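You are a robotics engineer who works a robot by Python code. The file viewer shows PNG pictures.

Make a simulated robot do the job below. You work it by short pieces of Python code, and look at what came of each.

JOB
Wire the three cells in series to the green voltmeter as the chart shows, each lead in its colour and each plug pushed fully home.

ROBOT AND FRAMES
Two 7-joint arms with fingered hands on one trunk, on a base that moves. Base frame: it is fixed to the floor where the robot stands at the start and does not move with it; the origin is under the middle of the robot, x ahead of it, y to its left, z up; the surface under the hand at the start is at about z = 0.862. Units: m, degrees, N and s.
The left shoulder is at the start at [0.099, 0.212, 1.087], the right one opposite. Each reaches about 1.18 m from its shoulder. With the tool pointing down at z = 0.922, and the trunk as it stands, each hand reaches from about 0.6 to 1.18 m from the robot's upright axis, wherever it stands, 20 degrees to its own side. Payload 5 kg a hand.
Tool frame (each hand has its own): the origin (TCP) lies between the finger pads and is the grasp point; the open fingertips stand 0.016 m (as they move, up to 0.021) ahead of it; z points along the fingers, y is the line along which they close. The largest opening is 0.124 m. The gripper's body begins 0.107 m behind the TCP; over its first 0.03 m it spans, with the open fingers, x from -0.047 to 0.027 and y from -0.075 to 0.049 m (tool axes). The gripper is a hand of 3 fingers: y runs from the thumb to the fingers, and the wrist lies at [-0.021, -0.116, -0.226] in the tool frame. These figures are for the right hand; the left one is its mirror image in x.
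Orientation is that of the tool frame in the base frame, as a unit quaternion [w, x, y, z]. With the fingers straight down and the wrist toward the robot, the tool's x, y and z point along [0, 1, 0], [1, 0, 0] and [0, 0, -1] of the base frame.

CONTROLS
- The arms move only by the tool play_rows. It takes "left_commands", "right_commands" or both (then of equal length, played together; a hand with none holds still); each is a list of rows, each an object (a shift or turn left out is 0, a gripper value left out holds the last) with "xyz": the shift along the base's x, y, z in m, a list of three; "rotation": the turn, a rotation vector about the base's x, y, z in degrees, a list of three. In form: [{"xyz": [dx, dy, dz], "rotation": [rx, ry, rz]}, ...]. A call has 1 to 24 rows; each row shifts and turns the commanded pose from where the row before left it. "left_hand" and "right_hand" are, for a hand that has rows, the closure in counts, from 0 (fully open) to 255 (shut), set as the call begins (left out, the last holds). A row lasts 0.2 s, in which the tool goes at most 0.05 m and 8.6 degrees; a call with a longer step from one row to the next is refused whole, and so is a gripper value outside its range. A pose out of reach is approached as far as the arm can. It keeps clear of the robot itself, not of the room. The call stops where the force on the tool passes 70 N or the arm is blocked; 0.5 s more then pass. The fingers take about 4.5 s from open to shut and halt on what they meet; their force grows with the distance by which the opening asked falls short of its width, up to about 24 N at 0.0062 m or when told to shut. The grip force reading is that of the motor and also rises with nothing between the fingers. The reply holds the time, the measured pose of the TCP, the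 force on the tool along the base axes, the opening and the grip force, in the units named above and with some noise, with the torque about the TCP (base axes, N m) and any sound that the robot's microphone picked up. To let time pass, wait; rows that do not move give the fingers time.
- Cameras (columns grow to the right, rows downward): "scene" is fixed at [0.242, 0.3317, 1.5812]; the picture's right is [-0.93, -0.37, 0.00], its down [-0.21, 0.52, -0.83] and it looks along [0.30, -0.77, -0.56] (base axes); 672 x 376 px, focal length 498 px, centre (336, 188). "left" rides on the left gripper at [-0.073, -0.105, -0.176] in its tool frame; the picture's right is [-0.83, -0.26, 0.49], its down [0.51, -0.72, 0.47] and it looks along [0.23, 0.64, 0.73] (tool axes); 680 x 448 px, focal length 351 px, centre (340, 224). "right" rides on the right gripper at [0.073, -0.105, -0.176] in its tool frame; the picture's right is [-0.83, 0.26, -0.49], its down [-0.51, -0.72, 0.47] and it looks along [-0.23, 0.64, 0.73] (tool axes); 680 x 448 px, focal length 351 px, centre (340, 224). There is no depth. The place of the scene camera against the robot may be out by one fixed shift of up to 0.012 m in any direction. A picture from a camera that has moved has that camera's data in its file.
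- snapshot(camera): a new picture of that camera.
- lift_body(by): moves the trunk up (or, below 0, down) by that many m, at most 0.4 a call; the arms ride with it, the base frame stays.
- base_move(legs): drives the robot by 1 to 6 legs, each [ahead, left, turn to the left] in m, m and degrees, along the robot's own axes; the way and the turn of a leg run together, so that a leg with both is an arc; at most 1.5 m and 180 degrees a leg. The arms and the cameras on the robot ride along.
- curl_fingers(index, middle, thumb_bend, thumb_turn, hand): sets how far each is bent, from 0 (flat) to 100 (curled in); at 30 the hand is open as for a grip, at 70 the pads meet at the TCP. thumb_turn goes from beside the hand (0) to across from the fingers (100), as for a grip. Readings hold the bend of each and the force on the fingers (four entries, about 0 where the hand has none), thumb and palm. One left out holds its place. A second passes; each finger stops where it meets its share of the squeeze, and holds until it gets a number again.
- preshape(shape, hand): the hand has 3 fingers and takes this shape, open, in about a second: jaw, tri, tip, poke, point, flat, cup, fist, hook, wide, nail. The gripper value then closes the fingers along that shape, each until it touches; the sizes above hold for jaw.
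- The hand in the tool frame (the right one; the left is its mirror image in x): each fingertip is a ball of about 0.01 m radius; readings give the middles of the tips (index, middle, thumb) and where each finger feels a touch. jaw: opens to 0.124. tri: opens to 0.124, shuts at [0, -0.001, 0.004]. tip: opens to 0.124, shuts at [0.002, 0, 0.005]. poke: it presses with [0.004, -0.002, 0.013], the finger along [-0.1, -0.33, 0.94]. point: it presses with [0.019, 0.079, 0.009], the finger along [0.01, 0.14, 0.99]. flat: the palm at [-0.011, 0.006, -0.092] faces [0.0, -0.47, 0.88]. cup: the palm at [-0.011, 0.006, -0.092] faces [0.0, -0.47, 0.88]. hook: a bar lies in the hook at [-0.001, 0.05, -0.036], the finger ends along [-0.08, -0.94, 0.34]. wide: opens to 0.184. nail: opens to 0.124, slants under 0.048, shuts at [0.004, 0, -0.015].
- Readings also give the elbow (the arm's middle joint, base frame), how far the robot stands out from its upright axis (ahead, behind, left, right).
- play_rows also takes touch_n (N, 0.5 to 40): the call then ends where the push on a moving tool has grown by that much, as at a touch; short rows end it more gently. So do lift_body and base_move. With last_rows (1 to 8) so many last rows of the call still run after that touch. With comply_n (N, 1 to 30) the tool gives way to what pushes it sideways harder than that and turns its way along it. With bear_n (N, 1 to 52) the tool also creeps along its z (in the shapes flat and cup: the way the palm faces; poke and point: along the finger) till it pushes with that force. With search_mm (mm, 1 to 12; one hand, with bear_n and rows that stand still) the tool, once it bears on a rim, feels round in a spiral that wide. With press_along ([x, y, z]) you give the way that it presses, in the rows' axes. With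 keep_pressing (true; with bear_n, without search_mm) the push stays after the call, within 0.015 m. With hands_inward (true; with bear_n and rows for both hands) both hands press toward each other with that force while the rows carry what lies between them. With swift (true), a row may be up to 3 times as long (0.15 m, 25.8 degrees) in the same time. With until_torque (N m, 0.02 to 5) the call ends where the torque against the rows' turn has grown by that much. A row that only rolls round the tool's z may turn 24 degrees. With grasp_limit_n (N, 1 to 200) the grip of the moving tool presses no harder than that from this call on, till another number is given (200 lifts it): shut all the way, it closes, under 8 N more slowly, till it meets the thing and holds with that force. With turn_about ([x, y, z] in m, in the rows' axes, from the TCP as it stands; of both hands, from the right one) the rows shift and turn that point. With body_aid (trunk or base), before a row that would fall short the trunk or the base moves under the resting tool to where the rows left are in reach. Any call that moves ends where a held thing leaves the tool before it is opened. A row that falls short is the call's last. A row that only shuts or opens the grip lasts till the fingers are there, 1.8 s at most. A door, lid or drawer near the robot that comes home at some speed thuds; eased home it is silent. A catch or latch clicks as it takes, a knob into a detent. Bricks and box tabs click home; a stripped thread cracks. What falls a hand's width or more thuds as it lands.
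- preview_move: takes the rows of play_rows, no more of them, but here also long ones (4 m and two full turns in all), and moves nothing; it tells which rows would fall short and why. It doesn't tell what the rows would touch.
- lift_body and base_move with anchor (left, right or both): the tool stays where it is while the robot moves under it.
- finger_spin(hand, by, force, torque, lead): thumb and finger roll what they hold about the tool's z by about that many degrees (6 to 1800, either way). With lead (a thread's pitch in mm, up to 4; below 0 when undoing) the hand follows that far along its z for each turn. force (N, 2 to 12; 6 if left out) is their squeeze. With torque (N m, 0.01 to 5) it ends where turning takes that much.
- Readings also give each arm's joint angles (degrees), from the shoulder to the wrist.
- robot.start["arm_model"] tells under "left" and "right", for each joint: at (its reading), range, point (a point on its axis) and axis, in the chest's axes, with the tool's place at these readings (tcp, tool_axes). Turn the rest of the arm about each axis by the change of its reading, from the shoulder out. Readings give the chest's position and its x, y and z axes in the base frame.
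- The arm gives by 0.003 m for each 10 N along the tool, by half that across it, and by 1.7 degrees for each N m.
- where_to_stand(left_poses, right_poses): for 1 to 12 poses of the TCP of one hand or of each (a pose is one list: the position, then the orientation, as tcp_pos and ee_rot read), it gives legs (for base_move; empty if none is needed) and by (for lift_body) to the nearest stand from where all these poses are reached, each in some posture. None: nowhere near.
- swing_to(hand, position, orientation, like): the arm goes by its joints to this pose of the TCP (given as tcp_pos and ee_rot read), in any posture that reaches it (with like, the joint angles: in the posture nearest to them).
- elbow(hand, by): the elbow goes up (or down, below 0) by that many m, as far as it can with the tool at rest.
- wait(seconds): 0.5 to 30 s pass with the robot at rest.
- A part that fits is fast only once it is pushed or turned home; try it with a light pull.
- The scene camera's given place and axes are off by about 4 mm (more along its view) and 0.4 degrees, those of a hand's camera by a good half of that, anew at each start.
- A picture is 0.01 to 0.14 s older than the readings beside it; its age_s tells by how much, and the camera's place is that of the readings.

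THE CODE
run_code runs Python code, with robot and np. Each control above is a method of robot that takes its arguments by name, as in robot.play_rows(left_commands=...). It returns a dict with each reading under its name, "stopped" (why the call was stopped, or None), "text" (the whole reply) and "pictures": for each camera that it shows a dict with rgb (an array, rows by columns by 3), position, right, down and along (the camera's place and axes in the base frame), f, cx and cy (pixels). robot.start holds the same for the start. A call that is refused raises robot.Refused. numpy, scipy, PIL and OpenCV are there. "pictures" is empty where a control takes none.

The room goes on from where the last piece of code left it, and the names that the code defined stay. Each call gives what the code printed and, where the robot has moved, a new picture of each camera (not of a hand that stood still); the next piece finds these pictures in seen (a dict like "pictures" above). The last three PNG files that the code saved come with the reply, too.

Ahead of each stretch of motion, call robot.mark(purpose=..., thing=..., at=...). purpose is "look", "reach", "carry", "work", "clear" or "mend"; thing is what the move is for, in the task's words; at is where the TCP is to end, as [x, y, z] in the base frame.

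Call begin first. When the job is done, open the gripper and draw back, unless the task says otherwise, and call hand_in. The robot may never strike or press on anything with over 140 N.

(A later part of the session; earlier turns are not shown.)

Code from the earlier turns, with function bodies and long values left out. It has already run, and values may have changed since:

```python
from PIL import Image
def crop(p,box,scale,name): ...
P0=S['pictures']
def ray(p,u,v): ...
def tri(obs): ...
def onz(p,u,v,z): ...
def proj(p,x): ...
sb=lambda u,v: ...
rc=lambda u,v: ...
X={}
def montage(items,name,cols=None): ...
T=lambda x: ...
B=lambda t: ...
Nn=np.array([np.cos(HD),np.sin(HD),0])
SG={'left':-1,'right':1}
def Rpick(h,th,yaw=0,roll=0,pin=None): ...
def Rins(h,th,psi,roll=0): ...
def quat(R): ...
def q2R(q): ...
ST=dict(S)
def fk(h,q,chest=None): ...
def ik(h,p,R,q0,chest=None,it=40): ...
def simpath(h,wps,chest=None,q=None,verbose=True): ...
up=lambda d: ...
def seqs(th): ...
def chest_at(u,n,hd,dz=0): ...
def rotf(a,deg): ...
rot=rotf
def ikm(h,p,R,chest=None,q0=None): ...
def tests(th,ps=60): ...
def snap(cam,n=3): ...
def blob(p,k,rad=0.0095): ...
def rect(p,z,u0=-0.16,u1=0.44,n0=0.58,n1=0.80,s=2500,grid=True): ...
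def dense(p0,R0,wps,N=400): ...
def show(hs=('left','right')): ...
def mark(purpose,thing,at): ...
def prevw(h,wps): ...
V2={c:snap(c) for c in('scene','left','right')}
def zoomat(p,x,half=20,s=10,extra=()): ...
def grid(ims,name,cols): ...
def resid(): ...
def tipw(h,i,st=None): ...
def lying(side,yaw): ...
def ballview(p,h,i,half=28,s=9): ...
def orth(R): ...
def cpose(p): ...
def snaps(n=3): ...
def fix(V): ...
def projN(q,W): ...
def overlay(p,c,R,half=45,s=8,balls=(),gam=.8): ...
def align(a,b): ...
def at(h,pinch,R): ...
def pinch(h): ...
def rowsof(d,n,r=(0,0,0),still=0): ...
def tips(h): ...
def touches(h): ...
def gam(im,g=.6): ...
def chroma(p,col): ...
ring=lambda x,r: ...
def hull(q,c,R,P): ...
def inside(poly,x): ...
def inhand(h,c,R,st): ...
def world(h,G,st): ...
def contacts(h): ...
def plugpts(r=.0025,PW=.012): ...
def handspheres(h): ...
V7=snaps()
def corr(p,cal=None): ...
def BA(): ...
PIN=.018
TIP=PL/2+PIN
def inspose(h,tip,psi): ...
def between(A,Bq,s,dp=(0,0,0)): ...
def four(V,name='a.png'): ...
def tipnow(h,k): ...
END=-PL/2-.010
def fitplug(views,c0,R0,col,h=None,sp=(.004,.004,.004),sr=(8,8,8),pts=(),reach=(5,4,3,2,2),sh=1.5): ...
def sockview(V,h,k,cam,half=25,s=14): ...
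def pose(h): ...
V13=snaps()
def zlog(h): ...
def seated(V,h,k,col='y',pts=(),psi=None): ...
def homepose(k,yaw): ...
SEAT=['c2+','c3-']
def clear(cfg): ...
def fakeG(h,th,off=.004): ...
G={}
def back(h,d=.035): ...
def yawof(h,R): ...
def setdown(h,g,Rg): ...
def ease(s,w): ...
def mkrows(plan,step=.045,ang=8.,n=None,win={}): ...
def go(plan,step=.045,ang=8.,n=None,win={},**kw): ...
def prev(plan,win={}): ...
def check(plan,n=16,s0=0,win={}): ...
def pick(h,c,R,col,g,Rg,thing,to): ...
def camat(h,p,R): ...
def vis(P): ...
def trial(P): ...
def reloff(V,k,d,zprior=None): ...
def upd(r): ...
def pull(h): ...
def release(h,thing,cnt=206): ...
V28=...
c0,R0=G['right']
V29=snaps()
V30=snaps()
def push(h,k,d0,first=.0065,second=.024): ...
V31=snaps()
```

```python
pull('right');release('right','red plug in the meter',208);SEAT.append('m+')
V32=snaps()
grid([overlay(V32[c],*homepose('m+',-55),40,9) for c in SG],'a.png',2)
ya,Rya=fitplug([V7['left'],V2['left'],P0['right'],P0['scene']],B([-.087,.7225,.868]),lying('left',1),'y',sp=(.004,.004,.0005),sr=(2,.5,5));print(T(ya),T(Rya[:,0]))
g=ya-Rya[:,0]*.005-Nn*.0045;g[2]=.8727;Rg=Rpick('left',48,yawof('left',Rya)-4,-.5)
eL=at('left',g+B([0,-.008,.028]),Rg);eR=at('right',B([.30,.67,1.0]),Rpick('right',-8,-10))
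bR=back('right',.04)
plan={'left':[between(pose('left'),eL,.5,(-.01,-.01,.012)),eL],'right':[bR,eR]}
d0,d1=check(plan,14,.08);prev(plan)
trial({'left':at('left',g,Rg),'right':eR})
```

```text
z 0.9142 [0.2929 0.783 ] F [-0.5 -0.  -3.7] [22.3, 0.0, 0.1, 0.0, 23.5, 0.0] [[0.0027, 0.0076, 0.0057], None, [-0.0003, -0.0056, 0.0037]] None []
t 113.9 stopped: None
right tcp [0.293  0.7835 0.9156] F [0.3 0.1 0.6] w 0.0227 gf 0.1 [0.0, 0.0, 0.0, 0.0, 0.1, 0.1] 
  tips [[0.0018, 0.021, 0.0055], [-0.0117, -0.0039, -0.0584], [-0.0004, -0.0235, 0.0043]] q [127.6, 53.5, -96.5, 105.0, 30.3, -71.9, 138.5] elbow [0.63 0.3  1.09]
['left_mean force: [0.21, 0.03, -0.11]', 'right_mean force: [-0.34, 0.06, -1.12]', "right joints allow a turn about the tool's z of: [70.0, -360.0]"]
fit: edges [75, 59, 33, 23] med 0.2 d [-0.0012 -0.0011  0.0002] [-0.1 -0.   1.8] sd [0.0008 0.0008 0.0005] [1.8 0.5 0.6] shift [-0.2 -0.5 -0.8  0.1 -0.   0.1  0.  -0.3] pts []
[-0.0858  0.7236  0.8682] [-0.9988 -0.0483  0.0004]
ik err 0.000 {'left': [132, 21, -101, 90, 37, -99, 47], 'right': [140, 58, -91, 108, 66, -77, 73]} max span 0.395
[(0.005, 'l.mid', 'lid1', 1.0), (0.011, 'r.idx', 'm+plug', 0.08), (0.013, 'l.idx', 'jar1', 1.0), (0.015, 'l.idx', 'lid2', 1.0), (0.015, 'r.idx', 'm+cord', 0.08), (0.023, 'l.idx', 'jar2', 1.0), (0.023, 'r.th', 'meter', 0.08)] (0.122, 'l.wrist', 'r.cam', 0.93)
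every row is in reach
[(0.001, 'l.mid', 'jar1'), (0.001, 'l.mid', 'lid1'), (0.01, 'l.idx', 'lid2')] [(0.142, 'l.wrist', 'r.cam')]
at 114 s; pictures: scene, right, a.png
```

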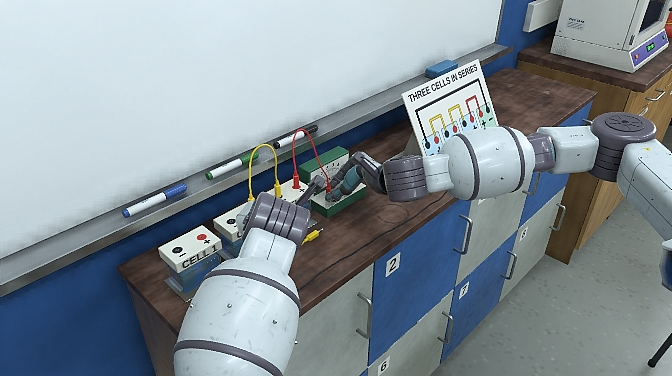

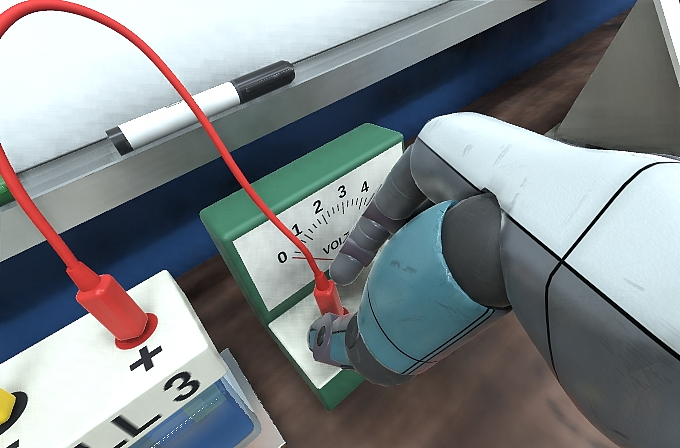

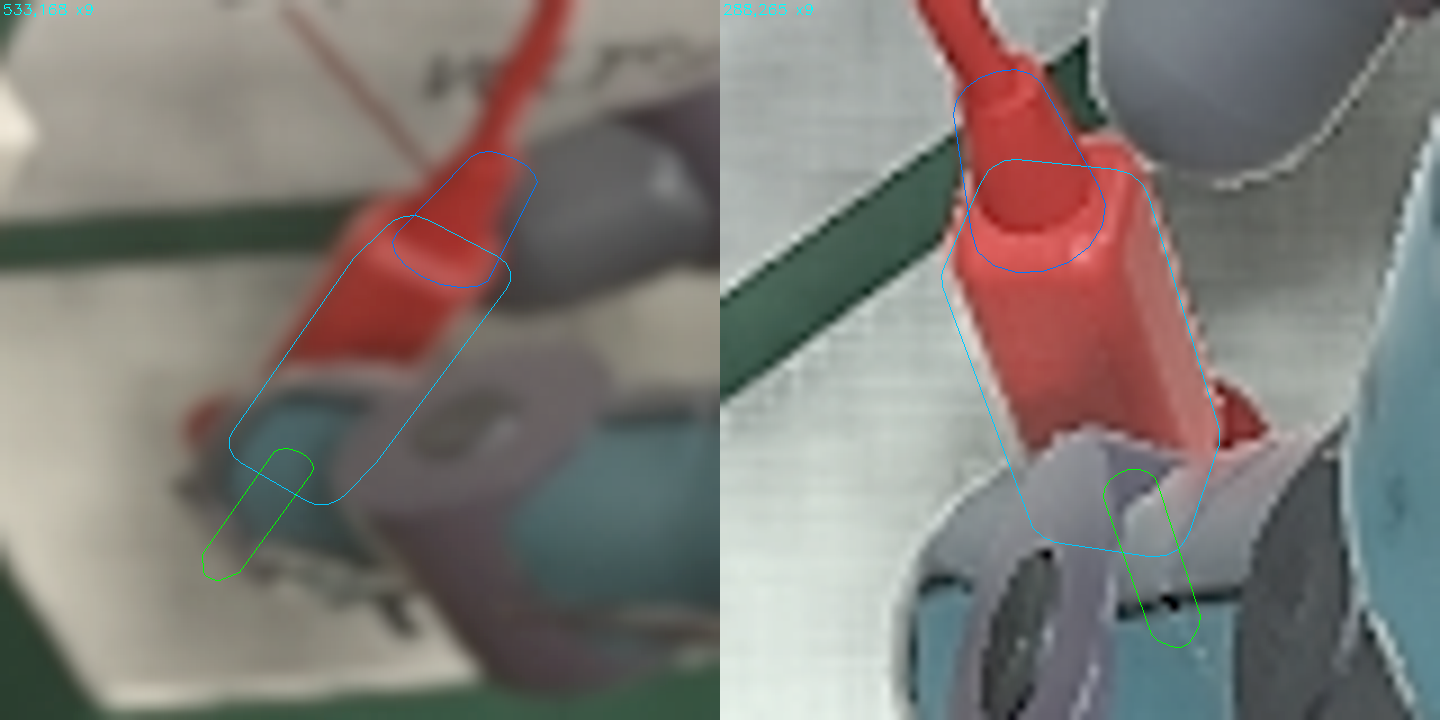

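```python
st=V13['left']['st'];p,R=st['left_tcp_pos'],q2R(st['left_ee_rot'])
for nm,(u,v),xx in(('idx pip',(375,160),-.022),('idx dip',(637,257),-.0205),('mid pip',(310,358),.002),('mid dip',(207,583),.003),('th ip',(632,612),-.011)):
    o,d=ray(corr(V13['right']),60+u/5,230+v/5);o=R.T@(o-p);d=R.T@d;print(nm,o+d*(xx-o[0])/d[0],d)
Rg=Rpick('left',48,yawof('left',Rya)-7,-.5)
trial({'left':at('left',g,Rg),'right':eR})
```

```text
idx pip [-0.022   0.0364 -0.0386] [0.5501 0.7772 0.3057]
idx dip [-0.0205  0.0245 -0.0113] [0.5521 0.719  0.4222]
mid pip [ 0.002   0.0309 -0.0381] [0.6275 0.7208 0.2945]
mid dip [ 0.003  -0.0006 -0.0509] [0.7047 0.6565 0.2689]
th ip [-0.011  -0.0203 -0.02  ] [0.6745 0.5953 0.4366]
[(0.003, 'l.mid', 'jar1'), (0.004, 'l.mid', 'lid1'), (0.011, 'l.th', 'table')] [(0.146, 'l.wrist', 'r.cam')]
at 114 s; pictures: none, as the robot has not moved
```

```python
def handspheres(h):
    s=SG[h];L=[]
    def seg(a,b,r0,r1,nm,n=4):
        for t in np.linspace(0,1,n):L.append((np.array(a)*(1-t)+np.array(b)*t,r0*(1-t)+r1*t,nm))
    seg((.002,.021,.006),(.005,.031,-.014),.009,.011,'idx');seg((.005,.031,-.014),(.009,.041,-.043),.011,.012,'idx');seg((.009,.041,-.043),(.016,.035,-.095),.012,.014,'idx')
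    seg((-.013,-.004,-.062),(-.013,.005,-.042),.009,.011,'mid');seg((-.013,.005,-.042),(-.013,.037,-.042),.011,.012,'mid');seg((-.013,.037,-.042),(-.018,.035,-.095),.012,.016,'mid')
    seg((0,-.022,.004),(0,-.03,-.021),.0105,.013,'th');seg((0,-.03,-.021),(0,-.04,-.058),.013,.014,'th');seg((0,-.04,-.07),(0,-.036,-.115),.02,.02,'th')
    for x in(.008,-.022):seg((x,.025,-.108),(x-.008,-.05,-.16),.019,.024,'palm',6)
    seg((-.021,-.075,-.175),(-.021,-.116,-.226),.036,.055,'wrist',3)
    seg((.02,-.09,-.19),(.075,-.11,-.182),.012,.022,'cam',3)
    return np.array([l[0] for l in L])*[s,1,1],np.array([l[1] for l in L]),[l[2] for l in L]
HS={h:handspheres(h) for h in SG}
Rg=Rpick('left',48,yawof('left',Rya)-4,-1)
eL=at('left',g+B([0,-.008,.028]),Rg)
plan={'left':[between(pose('left'),eL,.5,(-.01,-.01,.012)),eL],'right':[bR,eR]}
d0,d1=check(plan,14,.08);trial({'left':at('left',g,Rg),'right':eR})
if prev(plan) and d0>.004:
    mark('reach','left plug of the second yellow lead',at('left',g,Rg)[0])
    go(plan,step=.035)
    V33=snaps()
    ya,Rya=fitplug([V33['left'],V7['left'],P0['right']],ya,Rya,'y',sp=(.001,.002,.0005),sr=(2,.5,3));print(T(ya),T(Rya[:,0]),tips('left'))
    grid([overlay(V33['left'],ya,Rya,90,5,[(tipw('left',i,V33['left']['st']),.009) for i in(0,2)])],'a.png',1)
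```

```text
ik err 0.000 {'left': [132, 21, -100, 90, 38, -99, 46], 'right': [140, 58, -91, 108, 66, -77, 73]} max span 0.395
[(0.011, 'l.idx', 'lid1', 1.0), (0.011, 'r.idx', 'm+plug', 0.08), (0.013, 'l.idx', 'jar1', 1.0), (0.015, 'l.idx', 'lid2', 1.0), (0.015, 'r.idx', 'm+cord', 0.08), (0.021, 'l.idx', 'jar2', 1.0), (0.023, 'r.th', 'meter', 0.08)] (0.122, 'l.wrist', 'r.cam', 0.93)
[(0.005, 'l.idx', 'jar1'), (0.006, 'l.mid', 'lid1'), (0.008, 'l.idx', 'table')] [(0.142, 'l.wrist', 'r.cam')]
every row is in reach
t 117.2 stopped: None
left tcp [-0.0774  0.7133  0.9049] F [-0.3 -0.1 -1.3] w 0.0256 gf 0.0 [0.0, 0.0, 0.0, 0.0, 0.0, 0.0] 
  tips [[-0.0017, 0.0208, 0.0052], [0.0133, -0.0042, -0.0573], [0.0, -0.0218, 0.0029]] q [131.2, 20.9, -99.5, 90.2, 37.0, -99.7, 46.0] elbow [-0.3   0.35  1.12]
right tcp [0.3012 0.6688 1.007 ] F [-0.2  0.4 -0.5] w 0.0226 gf 0.1 [0.0, 0.1, 0.1, 0.0, 0.0, 0.1] 
  tips [[0.0018, 0.021, 0.0055], [-0.0116, -0.0033, -0.057], [-0.0004, -0.0235, 0.0043]] q [144.2, 58.4, -96.2, 107.7, 68.0, -75.4, 74.0] elbow [0.66 0.26 1.17]
["left joints allow a turn about the tool's z of: [140.0, -80.0]", "right joints allow a turn about the tool's z of: [120.0, -220.0]"]
left 14 rows; off [0.0004 0.0015 0.0009] [ 0.1 -0.   0.3]
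right 14 rows; off [-0.0005 -0.0011  0.0026] [-0.2  0.2  0.1]
fit: edges [61, 75, 33] med 0.19 d [-0.     -0.0002  0.0003] [ 0.2 -0.1  0. ] sd [0.0007 0.0007 0.0004] [1.7 0.5 0.6] shift [-1.9 -0.1 -0.  -0.1 -0.2  0.4] pts []
[-0.0858  0.7239  0.8686] [-0.9988 -0.0485  0.0025] [array([-0.0805,  0.734 ,  0.9024]), array([-0.0801,  0.6913,  0.9027])]
at 117 s; pictures: scene, right, left, a.png
```

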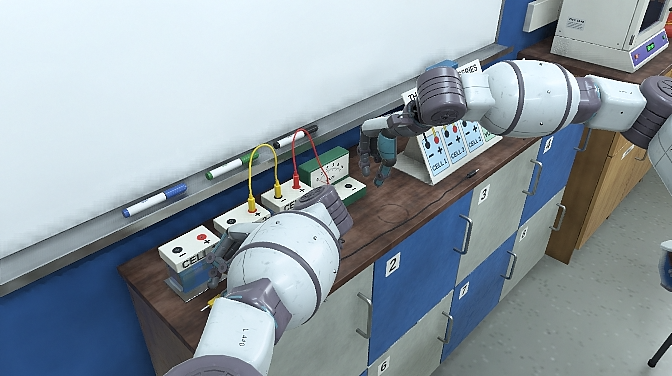

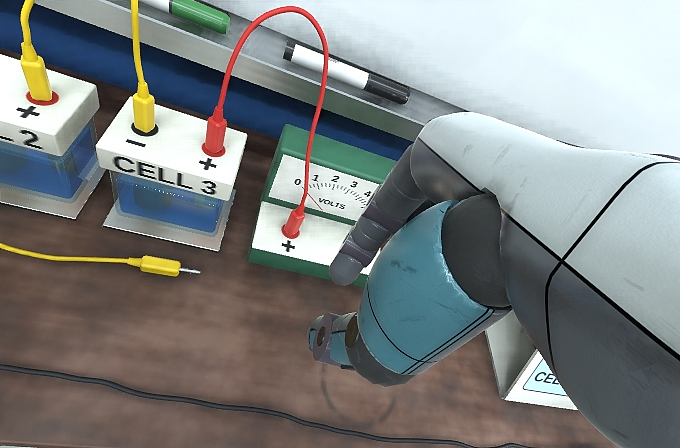

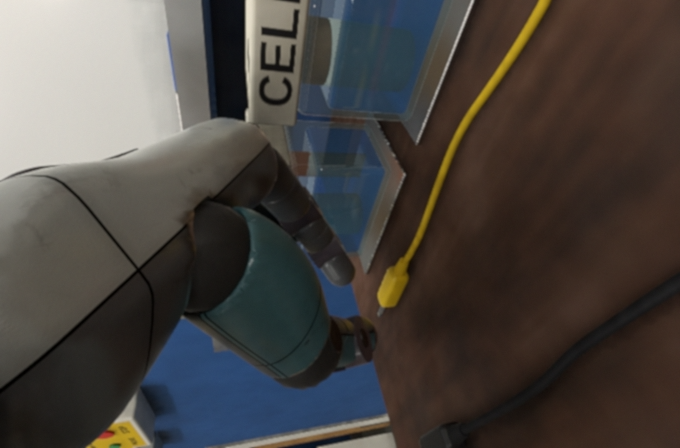

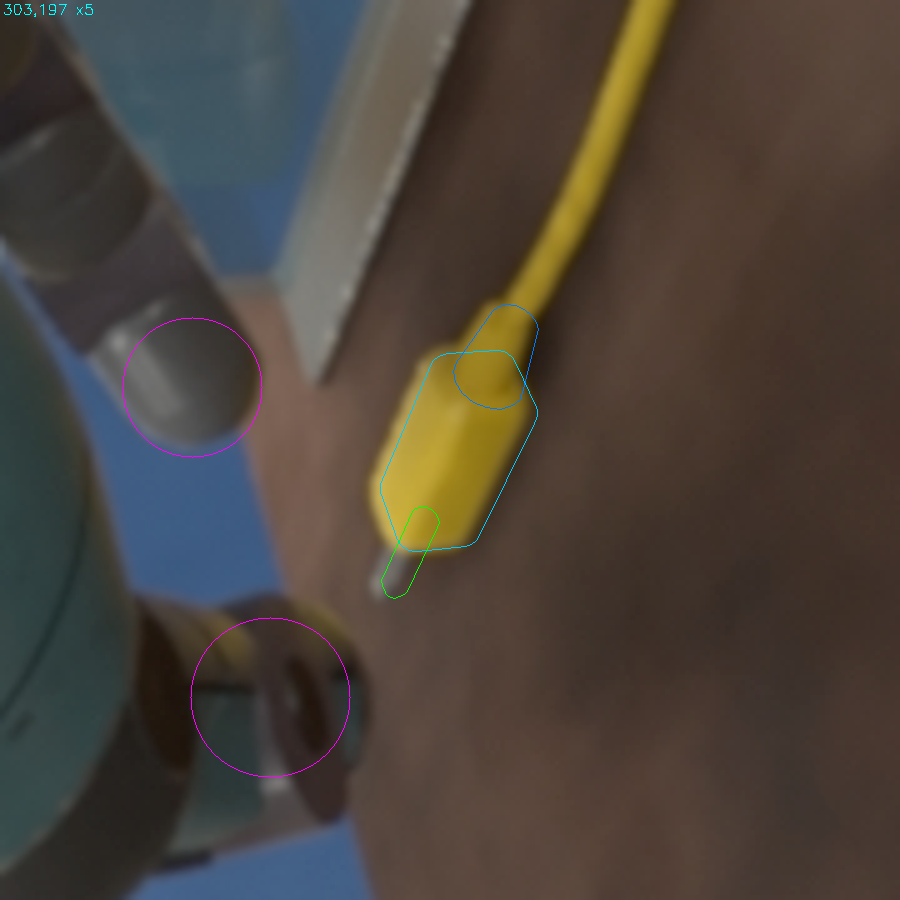

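```python
g=ya-Rya[:,0]*.005-Nn*.003;g[2]=.8724
V34=pick('left',ya,Rya,'y',g,Rg,'left plug of the second yellow lead',B([-.105,.66,.918]))
```

```text
t 119.4 stopped: None
left tcp [-0.0773  0.7185  0.8769] F [0.8 0.1 3. ] w 0.0234 gf 0.0 [0.0, 0.1, 0.0, 0.0, 3.1, 0.0] 
  tips [[-0.0017, 0.0208, 0.0052], [0.0133, -0.0042, -0.0573], [0.0012, -0.0215, 0.0034]] q [128.9, 20.3, -99.9, 88.5, 35.3, -98.4, 46.6] elbow [-0.3   0.36  1.1 ]
['left_mean force: [-0.6, -0.09, 2.62]', 'left_touch: [-, -, [-0.0027, -0.0269, 0.0166]]', 'right_mean force: [0.16, -0.04, -0.08]', "left joints allow a turn about the tool's z of: [140.0, -80.0]"]
[array([-0.0799,  0.7405,  0.873 ]), array([-0.0808,  0.6981,  0.8739])]
 z 0.8774 [-0.0784  0.7207] F [-0.3  0.5  3.8] [13.7, 0.0, 0.0, 0.0, 9.1, 0.0] [[-0.0044, 0.0107, 0.0092], None, [-0.0003, -0.0048, 0.0034]] None []
t 122.2 stopped: None
left tcp [-0.078   0.7199  0.8924] F [ 0.4 -0.2  0. ] w 0.005 gf 4.6 [5.5, 0.0, 0.0, 0.0, 5.4, 0.0] 
  tips [[-0.0034, 0.0143, 0.0056], [0.0132, -0.0034, -0.0699], [0.0005, -0.0147, 0.0041]] q [130.2, 20.4, -100.0, 88.7, 36.2, -98.5, 46.2] elbow [-0.3   0.36  1.11]
right tcp [0.304  0.6677 1.0063] F [-0.3  0.5 -0.6] w 0.0226 gf 0.1 [0.0, 0.0, 0.0, 0.1, 0.1, 0.1] 
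  tips [[0.0018, 0.021, 0.0055], [-0.0116, -0.0033, -0.057], [-0.0004, -0.0235, 0.0043]] q [144.1, 58.5, -96.3, 107.7, 67.9, -75.3, 74.0] elbow [0.66 0.26 1.17]
['left_touch: [[-0.0019, 0.0062, 0.0049], -, [0.0008, -0.0049, 0.0039]]', "left joints allow a turn about the tool's z of: [140.0, -80.0]"]
fit: edges [25] med 0.27 d [ 0.0003  0.0012 -0.0011] [ 4.3 -1.1 -1. ] sd [0.0009 0.0012 0.001 ] [4.8 2.5 3.3] shift [0.4 0.6] pts []
 contact in plug frame [-0.0064 -0.0027  0.005 ]
 contact in plug frame [-0.0049  0.0086  0.0062]
 axis in tool [ 0.6861 -0.0337  0.7267] centre [-0.001   0.0027  0.0126]
at 122 s; pictures: scene, left, a.png
```

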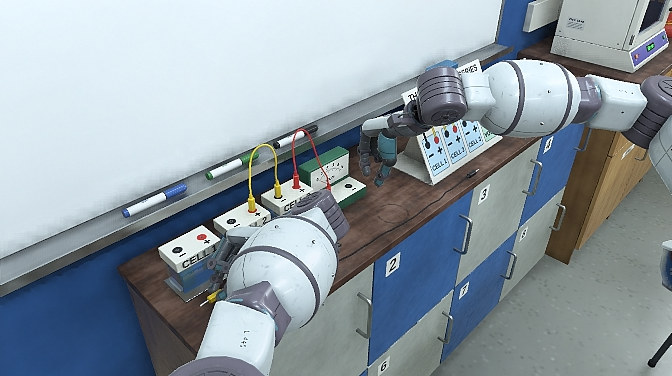

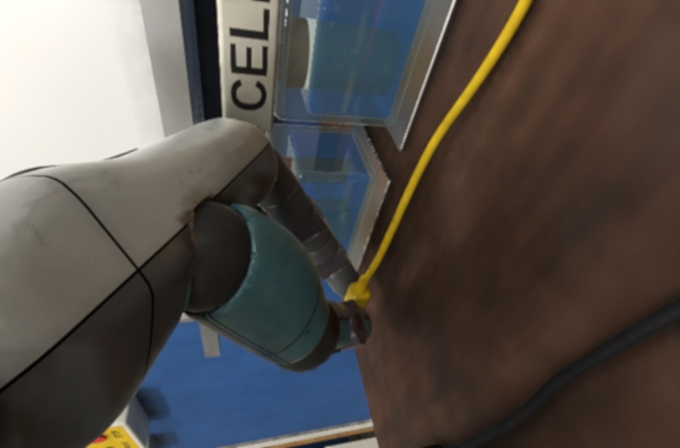

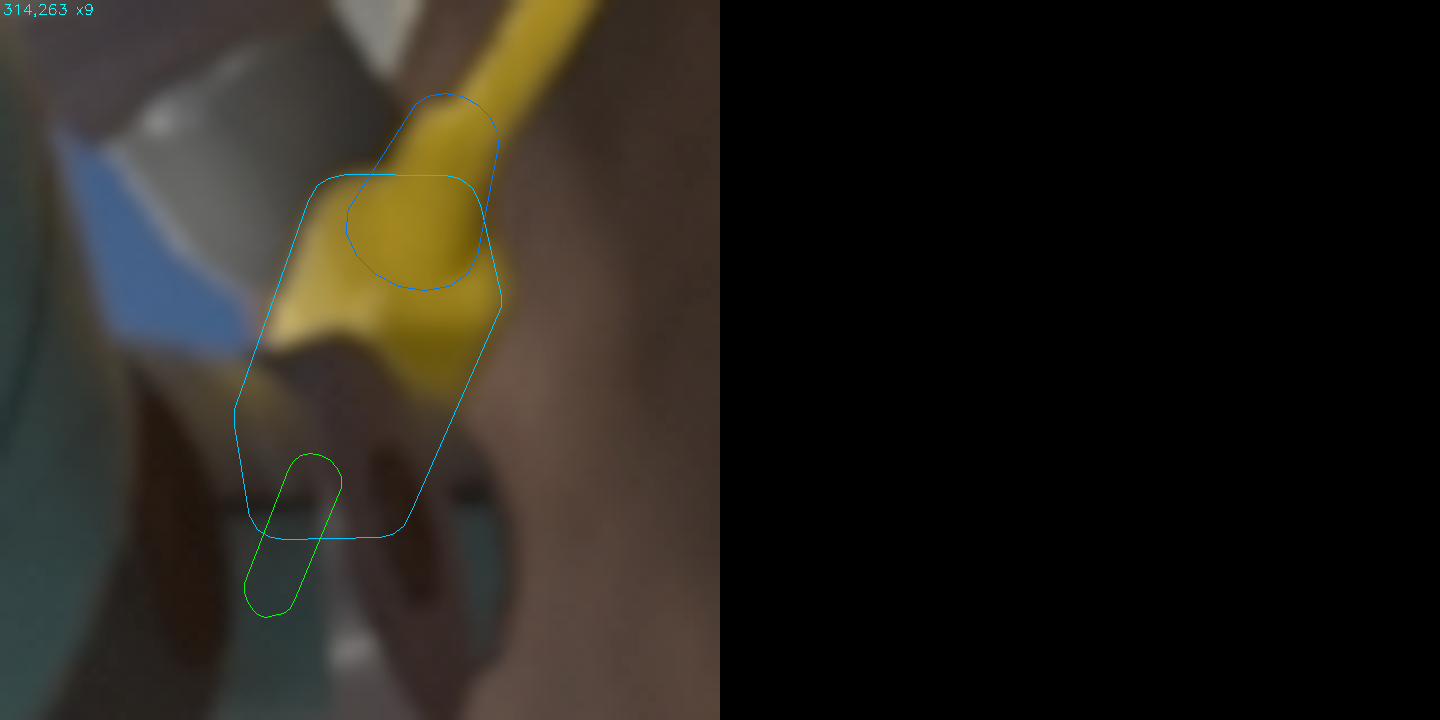

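```python
plan={'left':[at('left',B([-.098,.675,.908]),Rpick('left',8,6)),at('left',B([-.11,.662,.92]),Rpick('left',-42,8))],'right':[at('right',B([.2,.68,.97]),Rpick('right',20,2,-1)),at('right',B([.10,.70,.915]),Rpick('right',40,10,-2))]}
win={'left':(0,.85),'right':(.25,1)}
d0,d1=check(plan,14,win=win)
if prev(plan,win) and d0>.002 and d1>.02:
    mark('reach','right plug of the second yellow lead',plan['right'][-1][0])
    go(plan,win=win,grasp_limit_n=15)
    V35=snaps()
    Image.fromarray(np.vstack([rect(V35[c],.868,0,.2,.66,.78,6000) for c in('left','right')])).save('b.png')
    grid([overlay(V35['left'],*world('left',G['left'],V35['left']['st']),40,9)],'a.png',1)
```

```text
ik err 0.000 {'left': [107, 55, -66, 105, 69, -49, 73], 'right': [140, 21, -107, 93, 51, -95, 56]} max span 0.406
[(0.005, 'l.idx', 'jar1', 0.0), (0.006, 'l.mid', 'lid1', 0.0), (0.007, 'l.idx', 'lid2', 0.0), (0.012, 'l.idx', 'jar2', 0.0), (0.015, 'l.pin', 'pin-table', 0.57), (0.024, 'l.idx', 'table', 0.0), (0.026, 'r.idx', 'lid2', 1.0)] (0.069, 'l.cam', 'r.wrist', 1.0)
every row is in reach
t 126.3 stopped: None
left tcp [-0.1139  0.6616  0.9222] F [ 0.2 -1.1  0.7] w 0.0053 gf 6.7 [8.0, 0.0, 0.0, 0.1, 8.1, 0.0] 
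  tips [[-0.0033, 0.0125, 0.0058], [0.0133, -0.003, -0.0703], [-0.0007, -0.0135, 0.0037]] q [105.8, 54.5, -65.0, 105.1, 68.2, -48.8, 72.2] elbow [-0.52  0.17  1.  ]
right tcp [0.0982 0.7001 0.9192] F [-0.7 -0.9  0.5] w 0.0226 gf 0.1 [0.0, 0.1, 0.0, 0.0, 0.0, 0.1] 
  tips [[0.0018, 0.021, 0.0055], [-0.0116, -0.0033, -0.057], [-0.0004, -0.0235, 0.0043]] q [143.1, 19.9, -111.2, 93.4, 54.3, -92.3, 58.3] elbow [0.39 0.41 1.21]
['left_touch: [[-0.0015, 0.0059, 0.0056], -, [0.0003, -0.0056, 0.0033]]', "left joints allow a turn about the tool's z of: [210.0, -130.0]", "right joints allow a turn about the tool's z of: [60.0, -150.0]"]
left 18 rows; off [-0.0004  0.0001 -0.0014] [ 0.1 -0.  -0.2]
right 18 rows; off [-0.0007  0.0001 -0.0004] [-0.3 -0.2 -0.1]
at 126 s; pictures: scene, right, left, b.png, a.png
```

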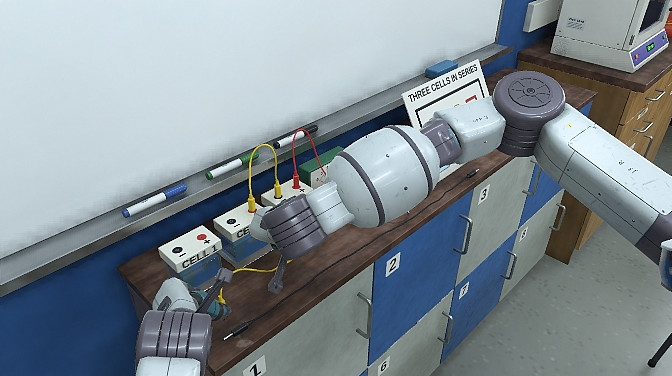

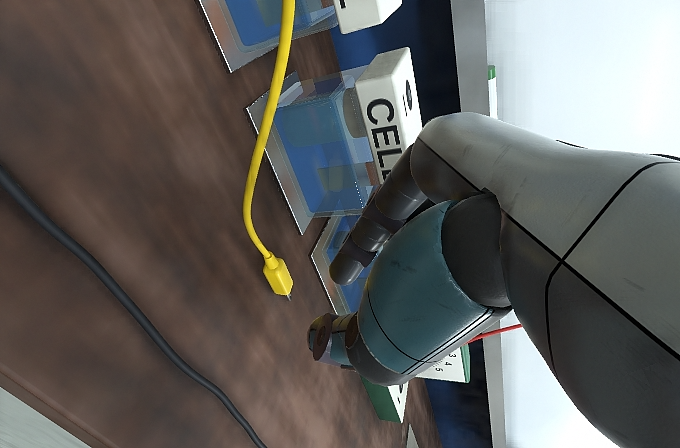

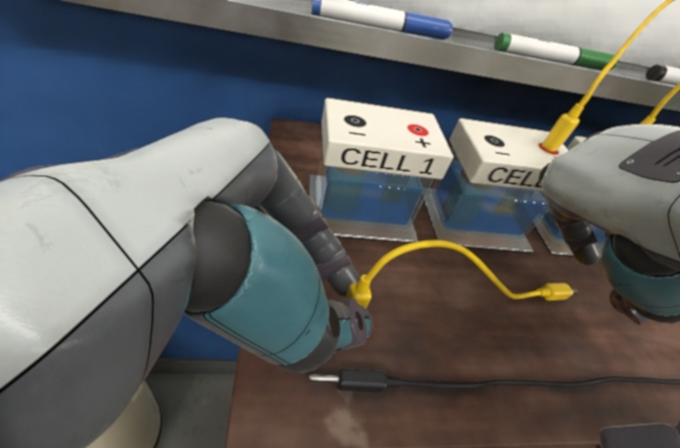

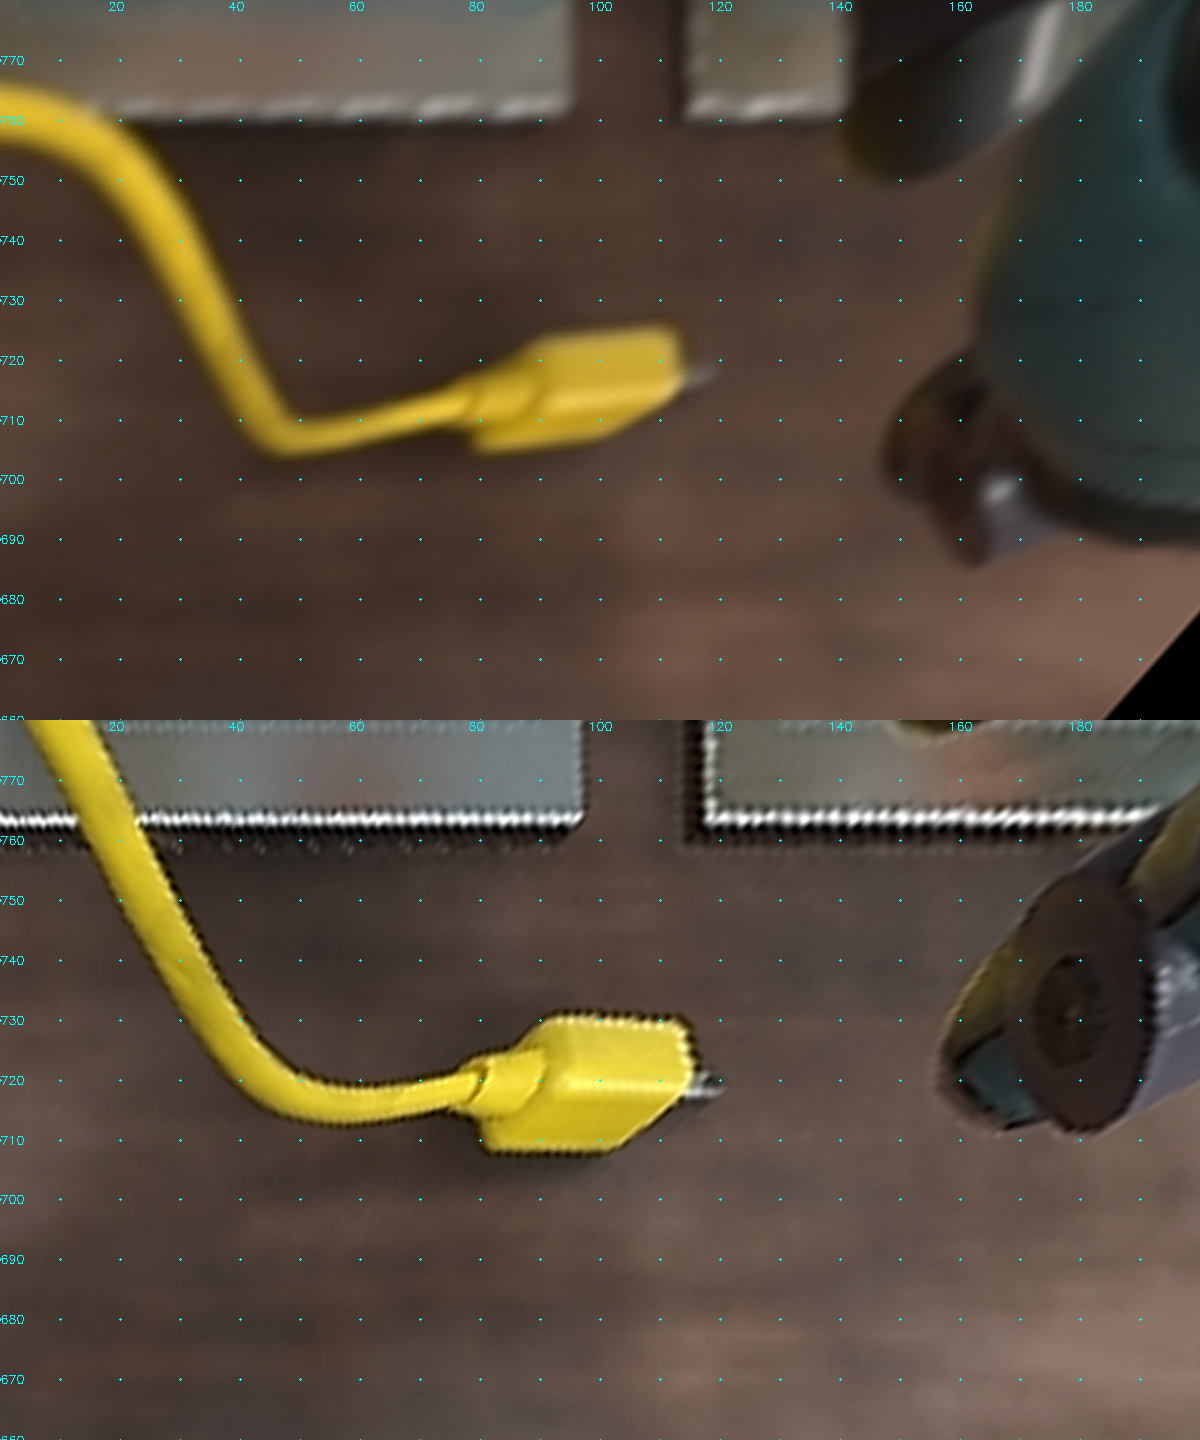

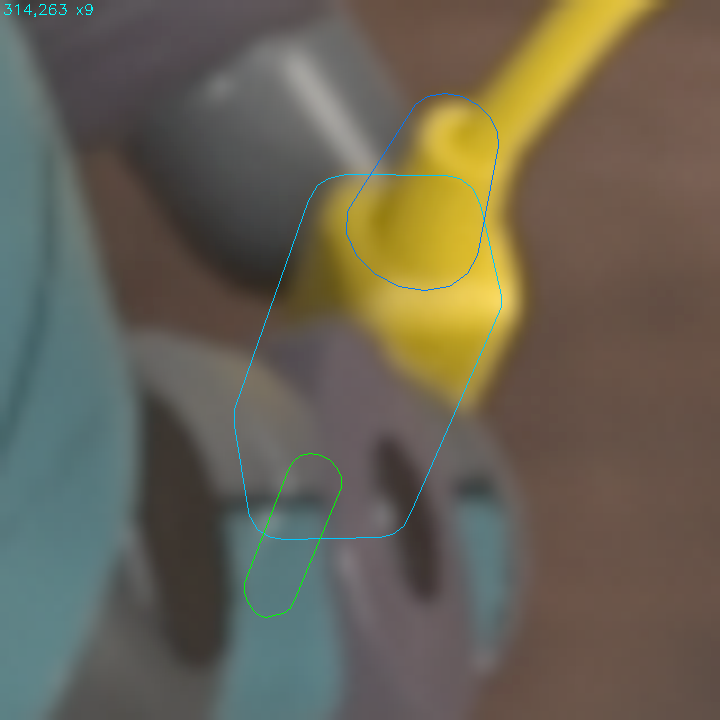

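```python
yb,Ryb=fitplug([V35['left'],V35['right']],B([.094,.715,.870]),lying('right',5)@rot(np.array([0,1.,0]),8),'y',sp=(.004,.004,.002),sr=(8,6,6),pts=[(V35['right'],TIP,290.3,300.5),(V35['left'],TIP,577.5,291.5)]);print(T(yb),T(Ryb[:,0]),T(Ryb[:,2]))
g=yb-Ryb[:,0]*.005-Nn*.001;g[2]=.8738;Rg=Rpick('right',41,yawof('right',Ryb)+1,-2)
check({'right':[at('right',g,Rg)]},3)
grid([overlay(V35[c],yb,Ryb,36,10) for c in SG],'a.png',2)
```

```text
fit: edges [38, 53] med 0.2 d [0.0005 0.0005 0.    ] [-3.2  4.5  7.5] sd [0.0018 0.0013 0.0012] [3.8 0.7 0.7] shift [-0.1  1.8  0.9 -0.7] pts [ 0.  -0.1 -0.  -0. ]
[0.0944 0.7155 0.87  ] [ 0.9527  0.2115 -0.2182] [0.2059 0.0786 0.9754]
ik err 0.000 {'left': [106, 54, -65, 105, 68, -49, 72], 'right': [140, 19, -112, 92, 50, -89, 57]} max span 0.216
[(0.009, 'r.idx', 'table', 1.0), (0.017, 'l.pin', 'pin-table', 0.0), (0.018, 'r.mid', 'lid2', 1.0), (0.019, 'r.idx', 'jar2', 1.0), (0.041, 'r.idx', 'lid1', 1.0), (0.047, 'r.idx', 'jar1', 1.0), (0.049, 'r.idx', 'jar3', 1.0)] (0.058, 'l.th', 'r.cam', 1.0)
at 126 s; pictures: a.png
```

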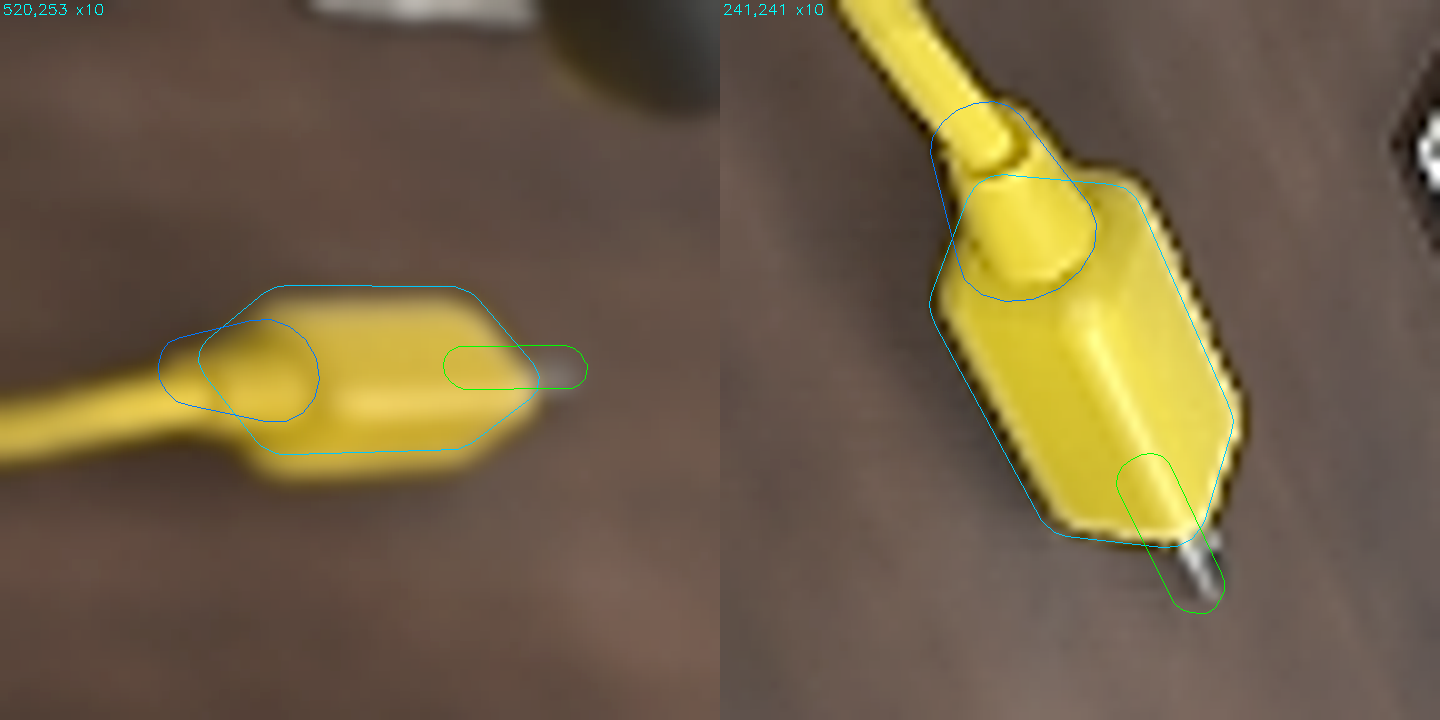

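```python
g=yb-Ryb[:,0]*.0065;g[2]=.8738;Rg=Rpick('right',40,yawof('right',Ryb),-2)
V36=pick('right',yb+up(.0008),Ryb,'y',g,Rg,'yellow lead to cell 1 plus and cell 2 minus',X['c2-']+up(.05))
for tip,ps in(((.055,.735,.968),15),((.05,.73,.97),25),((.06,.725,.965),20)):
    trial({'left':inspose('left',X['c1+']+up(.008),20),'right':inspose('right',B(tip),ps)})
```

```text
t 128.7 stopped: None
right tcp [0.0868 0.7149 0.8798] F [-0.4 -0.4  1.9] w 0.0226 gf 0.1 [0.0, 0.0, 0.1, 0.1, 1.4, 0.0] 
  tips [[0.0018, 0.021, 0.0055], [-0.0116, -0.0033, -0.057], [-0.0004, -0.0235, 0.0043]] q [140.3, 18.9, -112.6, 91.9, 50.9, -88.2, 58.8] elbow [0.38 0.42 1.19]
['left_mean force: [0.15, -0.29, -0.48]', 'left_touch: [[-0.0023, 0.0058, 0.0055], -, [-0.0002, -0.0056, 0.0041]]', 'right_mean force: [0.01, 0.84, 0.98]', 'right_touch: [-, -, [0.0039, -0.0273, 0.0167]]', "right joints allow a turn about the tool's z of: [50.0, -150.0]"]
[array([0.085 , 0.7352, 0.8746]), array([0.0948, 0.6917, 0.875 ])]
 z 0.8793 [0.0872 0.714 ] F [-0.1 -0.3  1. ] [6.1, 0.0, 0.0, 0.0, 4.9, 0.0] [[0.0028, 0.0076, 0.008], None, [0.0002, -0.0073, 0.0052]] None []
t 131.8 stopped: None
left tcp [-0.1135  0.6615  0.9223] F [ 0.  -0.3  0.1] w 0.0058 gf 6.5 [7.6, 0.0, 0.1, 0.1, 7.5, 0.1] 
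  tips [[-0.0033, 0.0125, 0.0058], [0.0133, -0.003, -0.0703], [0.0005, -0.0137, 0.0027]] q [105.9, 54.6, -65.0, 105.1, 68.2, -48.9, 72.2] elbow [-0.52  0.16  1.  ]
right tcp [0.0867 0.7141 0.8933] F [-0.4 -0.3 -0.4] w 0.0038 gf 4.6 [4.9, 0.0, 0.1, 0.0, 4.8, 0.0] 
  tips [[0.0028, 0.0118, 0.0061], [-0.0126, -0.0033, -0.0687], [0.0003, -0.0163, 0.0045]] q [141.0, 19.2, -111.8, 92.0, 51.5, -88.7, 57.9] elbow [0.39 0.41 1.19]
['left_touch: [[-0.0026, 0.0058, 0.005], -, [-0.0003, -0.0063, 0.0039]]', 'right_touch: [[0.0012, 0.0058, 0.0049], -, [0.0006, -0.0073, 0.0047]]', "right joints allow a turn about the tool's z of: [50.0, -150.0]"]
fit: edges [21] med 0.23 d [-0.0001  0.001   0.0008] [-2.7  1.5 -1. ] sd [0.001  0.0012 0.001 ] [4.1 2.8 3.7] shift [ 0.3 -0.3] pts []
 contact in plug frame [-0.0059  0.0047  0.0023]
 contact in plug frame [-0.0056 -0.0083  0.0012]
 axis in tool [-0.5916 -0.0106  0.8061] centre [-0.0009  0.0008  0.0106]
[(0.028, 'r.idx', 'c2+cord'), (0.033, 'l.th', 'lid1'), (0.037, 'l.idx', 'tray')] [(0.091, 'l.th', 'r.idx')]
   left [([222.0, 257.0], np.float64(0.32), 0.006), ([196.0, 209.0], np.float64(0.28), 0.017)]
   right [([506.0, 466.0], np.float64(0.26), 0.013), ([572.0, 434.0], np.float64(0.22), 0.018)]
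[(0.033, 'l.th', 'lid1'), (0.037, 'l.idx', 'tray'), (0.039, 'r.idx', 'c2+cord')] [(0.091, 'l.th', 'r.idx')]
   left [([211.0, 271.0], np.float64(0.32), 0.002), ([182.0, 224.0], np.float64(0.28), 0.017)]
   right [([502.0, 474.0], np.float64(0.26), 0.009), ([569.0, 443.0], np.float64(0.21), 0.018)]
[(0.033, 'l.th', 'lid1'), (0.037, 'l.idx', 'tray'), (0.043, 'r.idx', 'c2+cord')] [(0.1, 'l.th', 'r.idx')]
   left [([207.0, 256.0], np.float64(0.32), 0.005), ([179.0, 207.0], np.float64(0.29), 0.017)]
   right [([517.0, 489.0], np.float64(0.26), 0.012), ([588.0, 462.0], np.float64(0.22), 0.018)]
at 132 s; pictures: scene, right, a.png
```

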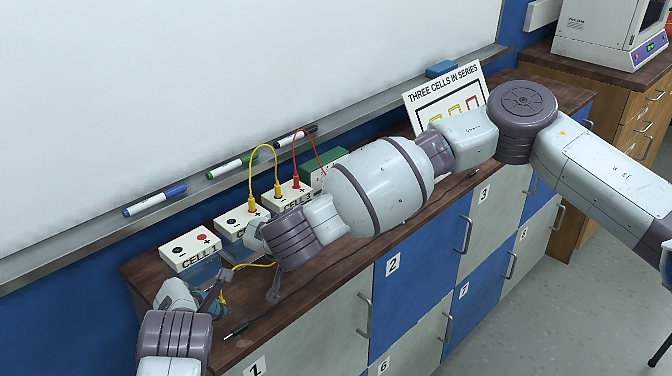

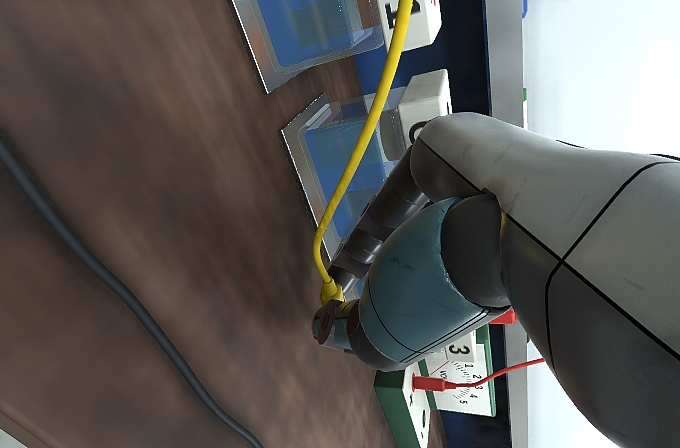

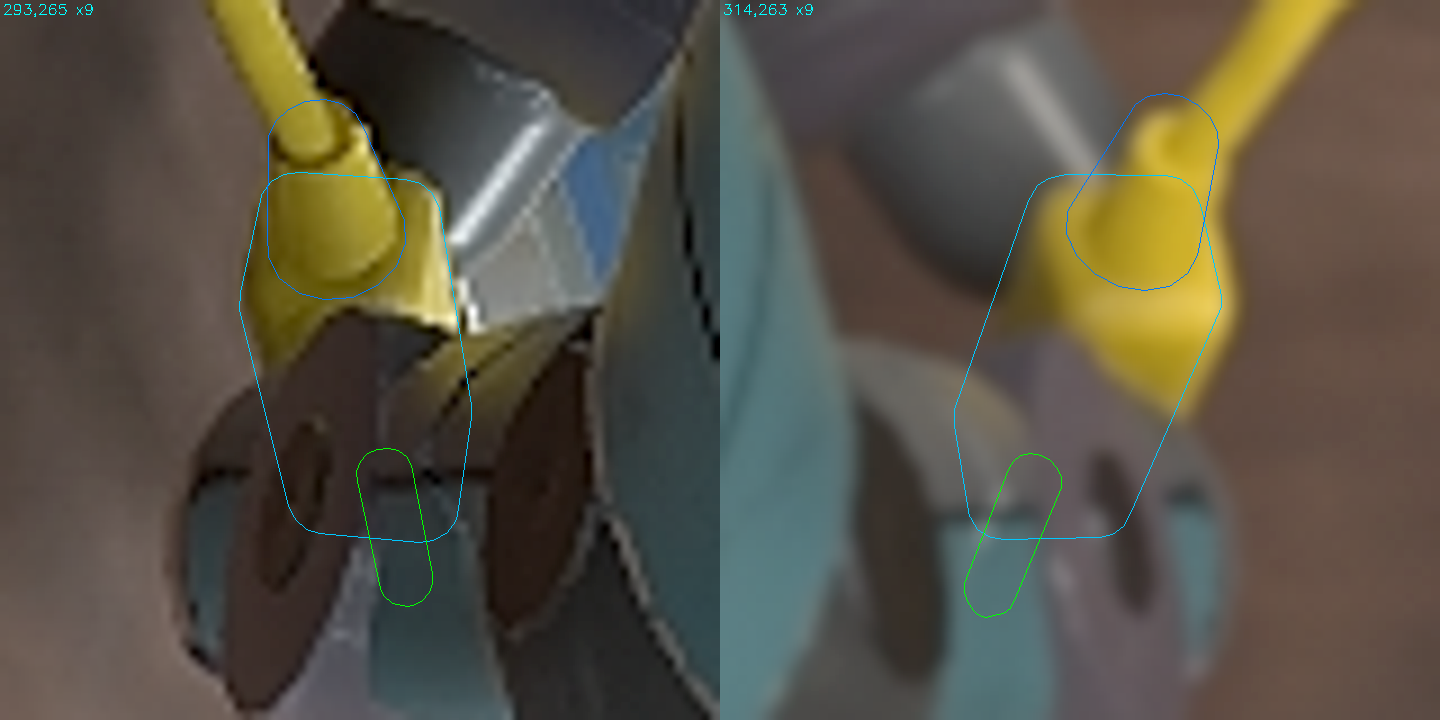

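```python
eL=inspose('left',B([-.06,.745,.972]),16);eR=inspose('right',B([.055,.722,.962]),8)
trial({'left':eL,'right':eR})
plan={'left':[between(pose('left'),eL,.5,(-.008,-.012,.008)),eL],'right':[between(pose('right'),eR,.5,(0,-.012,.012)),eR]}
d0,d1=check(plan,12)
if prev(plan) and d0>.008 and d1>.025:
    go(plan,step=.035,ang=8,grasp_limit_n=16)
    V37=snaps();four(V37)
```

```text
[(0.036, 'r.idx', 'c2+cord'), (0.042, 'r.idx', 'lid2'), (0.044, 'l.idx', 'lid1')] [(0.096, 'l.th', 'r.th')]
   left [([196.0, 283.0], np.float64(0.3), 0.012), ([162.0, 232.0], np.float64(0.26), 0.017)]
   right [([491.0, 380.0], np.float64(0.3), 0.014), ([539.0, 340.0], np.float64(0.25), 0.018)]
ik err 0.000 {'left': [114, 44, -64, 96, 65, -55, 77], 'right': [127, 43, -82, 100, 62, -58, 90]} max span 0.209
[(0.015, 'r.mid', 'lid2', 0.0), (0.015, 'r.pin', 'pin-table', 0.0), (0.017, 'l.pin', 'pin-table', 0.0), (0.018, 'r.idx', 'jar2', 0.0), (0.025, 'r.idx', 'table', 0.0), (0.03, 'l.pin', 'pin-lid1', 1.0), (0.036, 'r.idx', 'c2+cord', 1.0)] (0.059, 'l.th', 'r.cam', 0.0)
every row is in reach
t 135.1 stopped: None
left tcp [-0.0672  0.738   1.0136] F [ 0.1  0.2 -1.6] w 0.0041 gf 7.5 [8.0, 0.1, 0.0, 0.0, 8.0, 0.1] 
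  tips [[-0.0033, 0.0125, 0.0058], [0.0133, -0.003, -0.0703], [-0.0003, -0.0141, 0.0044]] q [113.8, 43.7, -63.7, 95.6, 64.4, -54.9, 76.6] elbow [-0.46  0.25  1.02]
right tcp [0.0618 0.7207 1.0035] F [-0.8 -0.8 -0.2] w 0.0051 gf 7.0 [7.6, 0.0, 0.0, 0.1, 7.6, 0.1] 
  tips [[0.003, 0.0122, 0.0053], [-0.0118, -0.0028, -0.0712], [0.0, -0.015, 0.004]] q [130.5, 43.3, -85.7, 100.2, 64.1, -55.6, 91.0] elbow [0.57 0.35 1.12]
['left_touch: [[-0.0026, 0.0062, 0.0051], -, [0.0, -0.0055, 0.0046]]', 'right_touch: [[0.0023, 0.0043, 0.0055], -, [0.0005, -0.0068, 0.0039]]', "left joints allow a turn about the tool's z of: [200.0, -140.0]", "right joints allow a turn about the tool's z of: [120.0, -40.0]"]
left 14 rows; off [ 0.0009 -0.0007  0.0004] [ 0.2  0.1 -0. ]
right 14 rows; off [ 0.0012 -0.0001 -0.0004] [-0.1 -0.2  0. ]
at 135 s; pictures: scene, right, left, a.png
```

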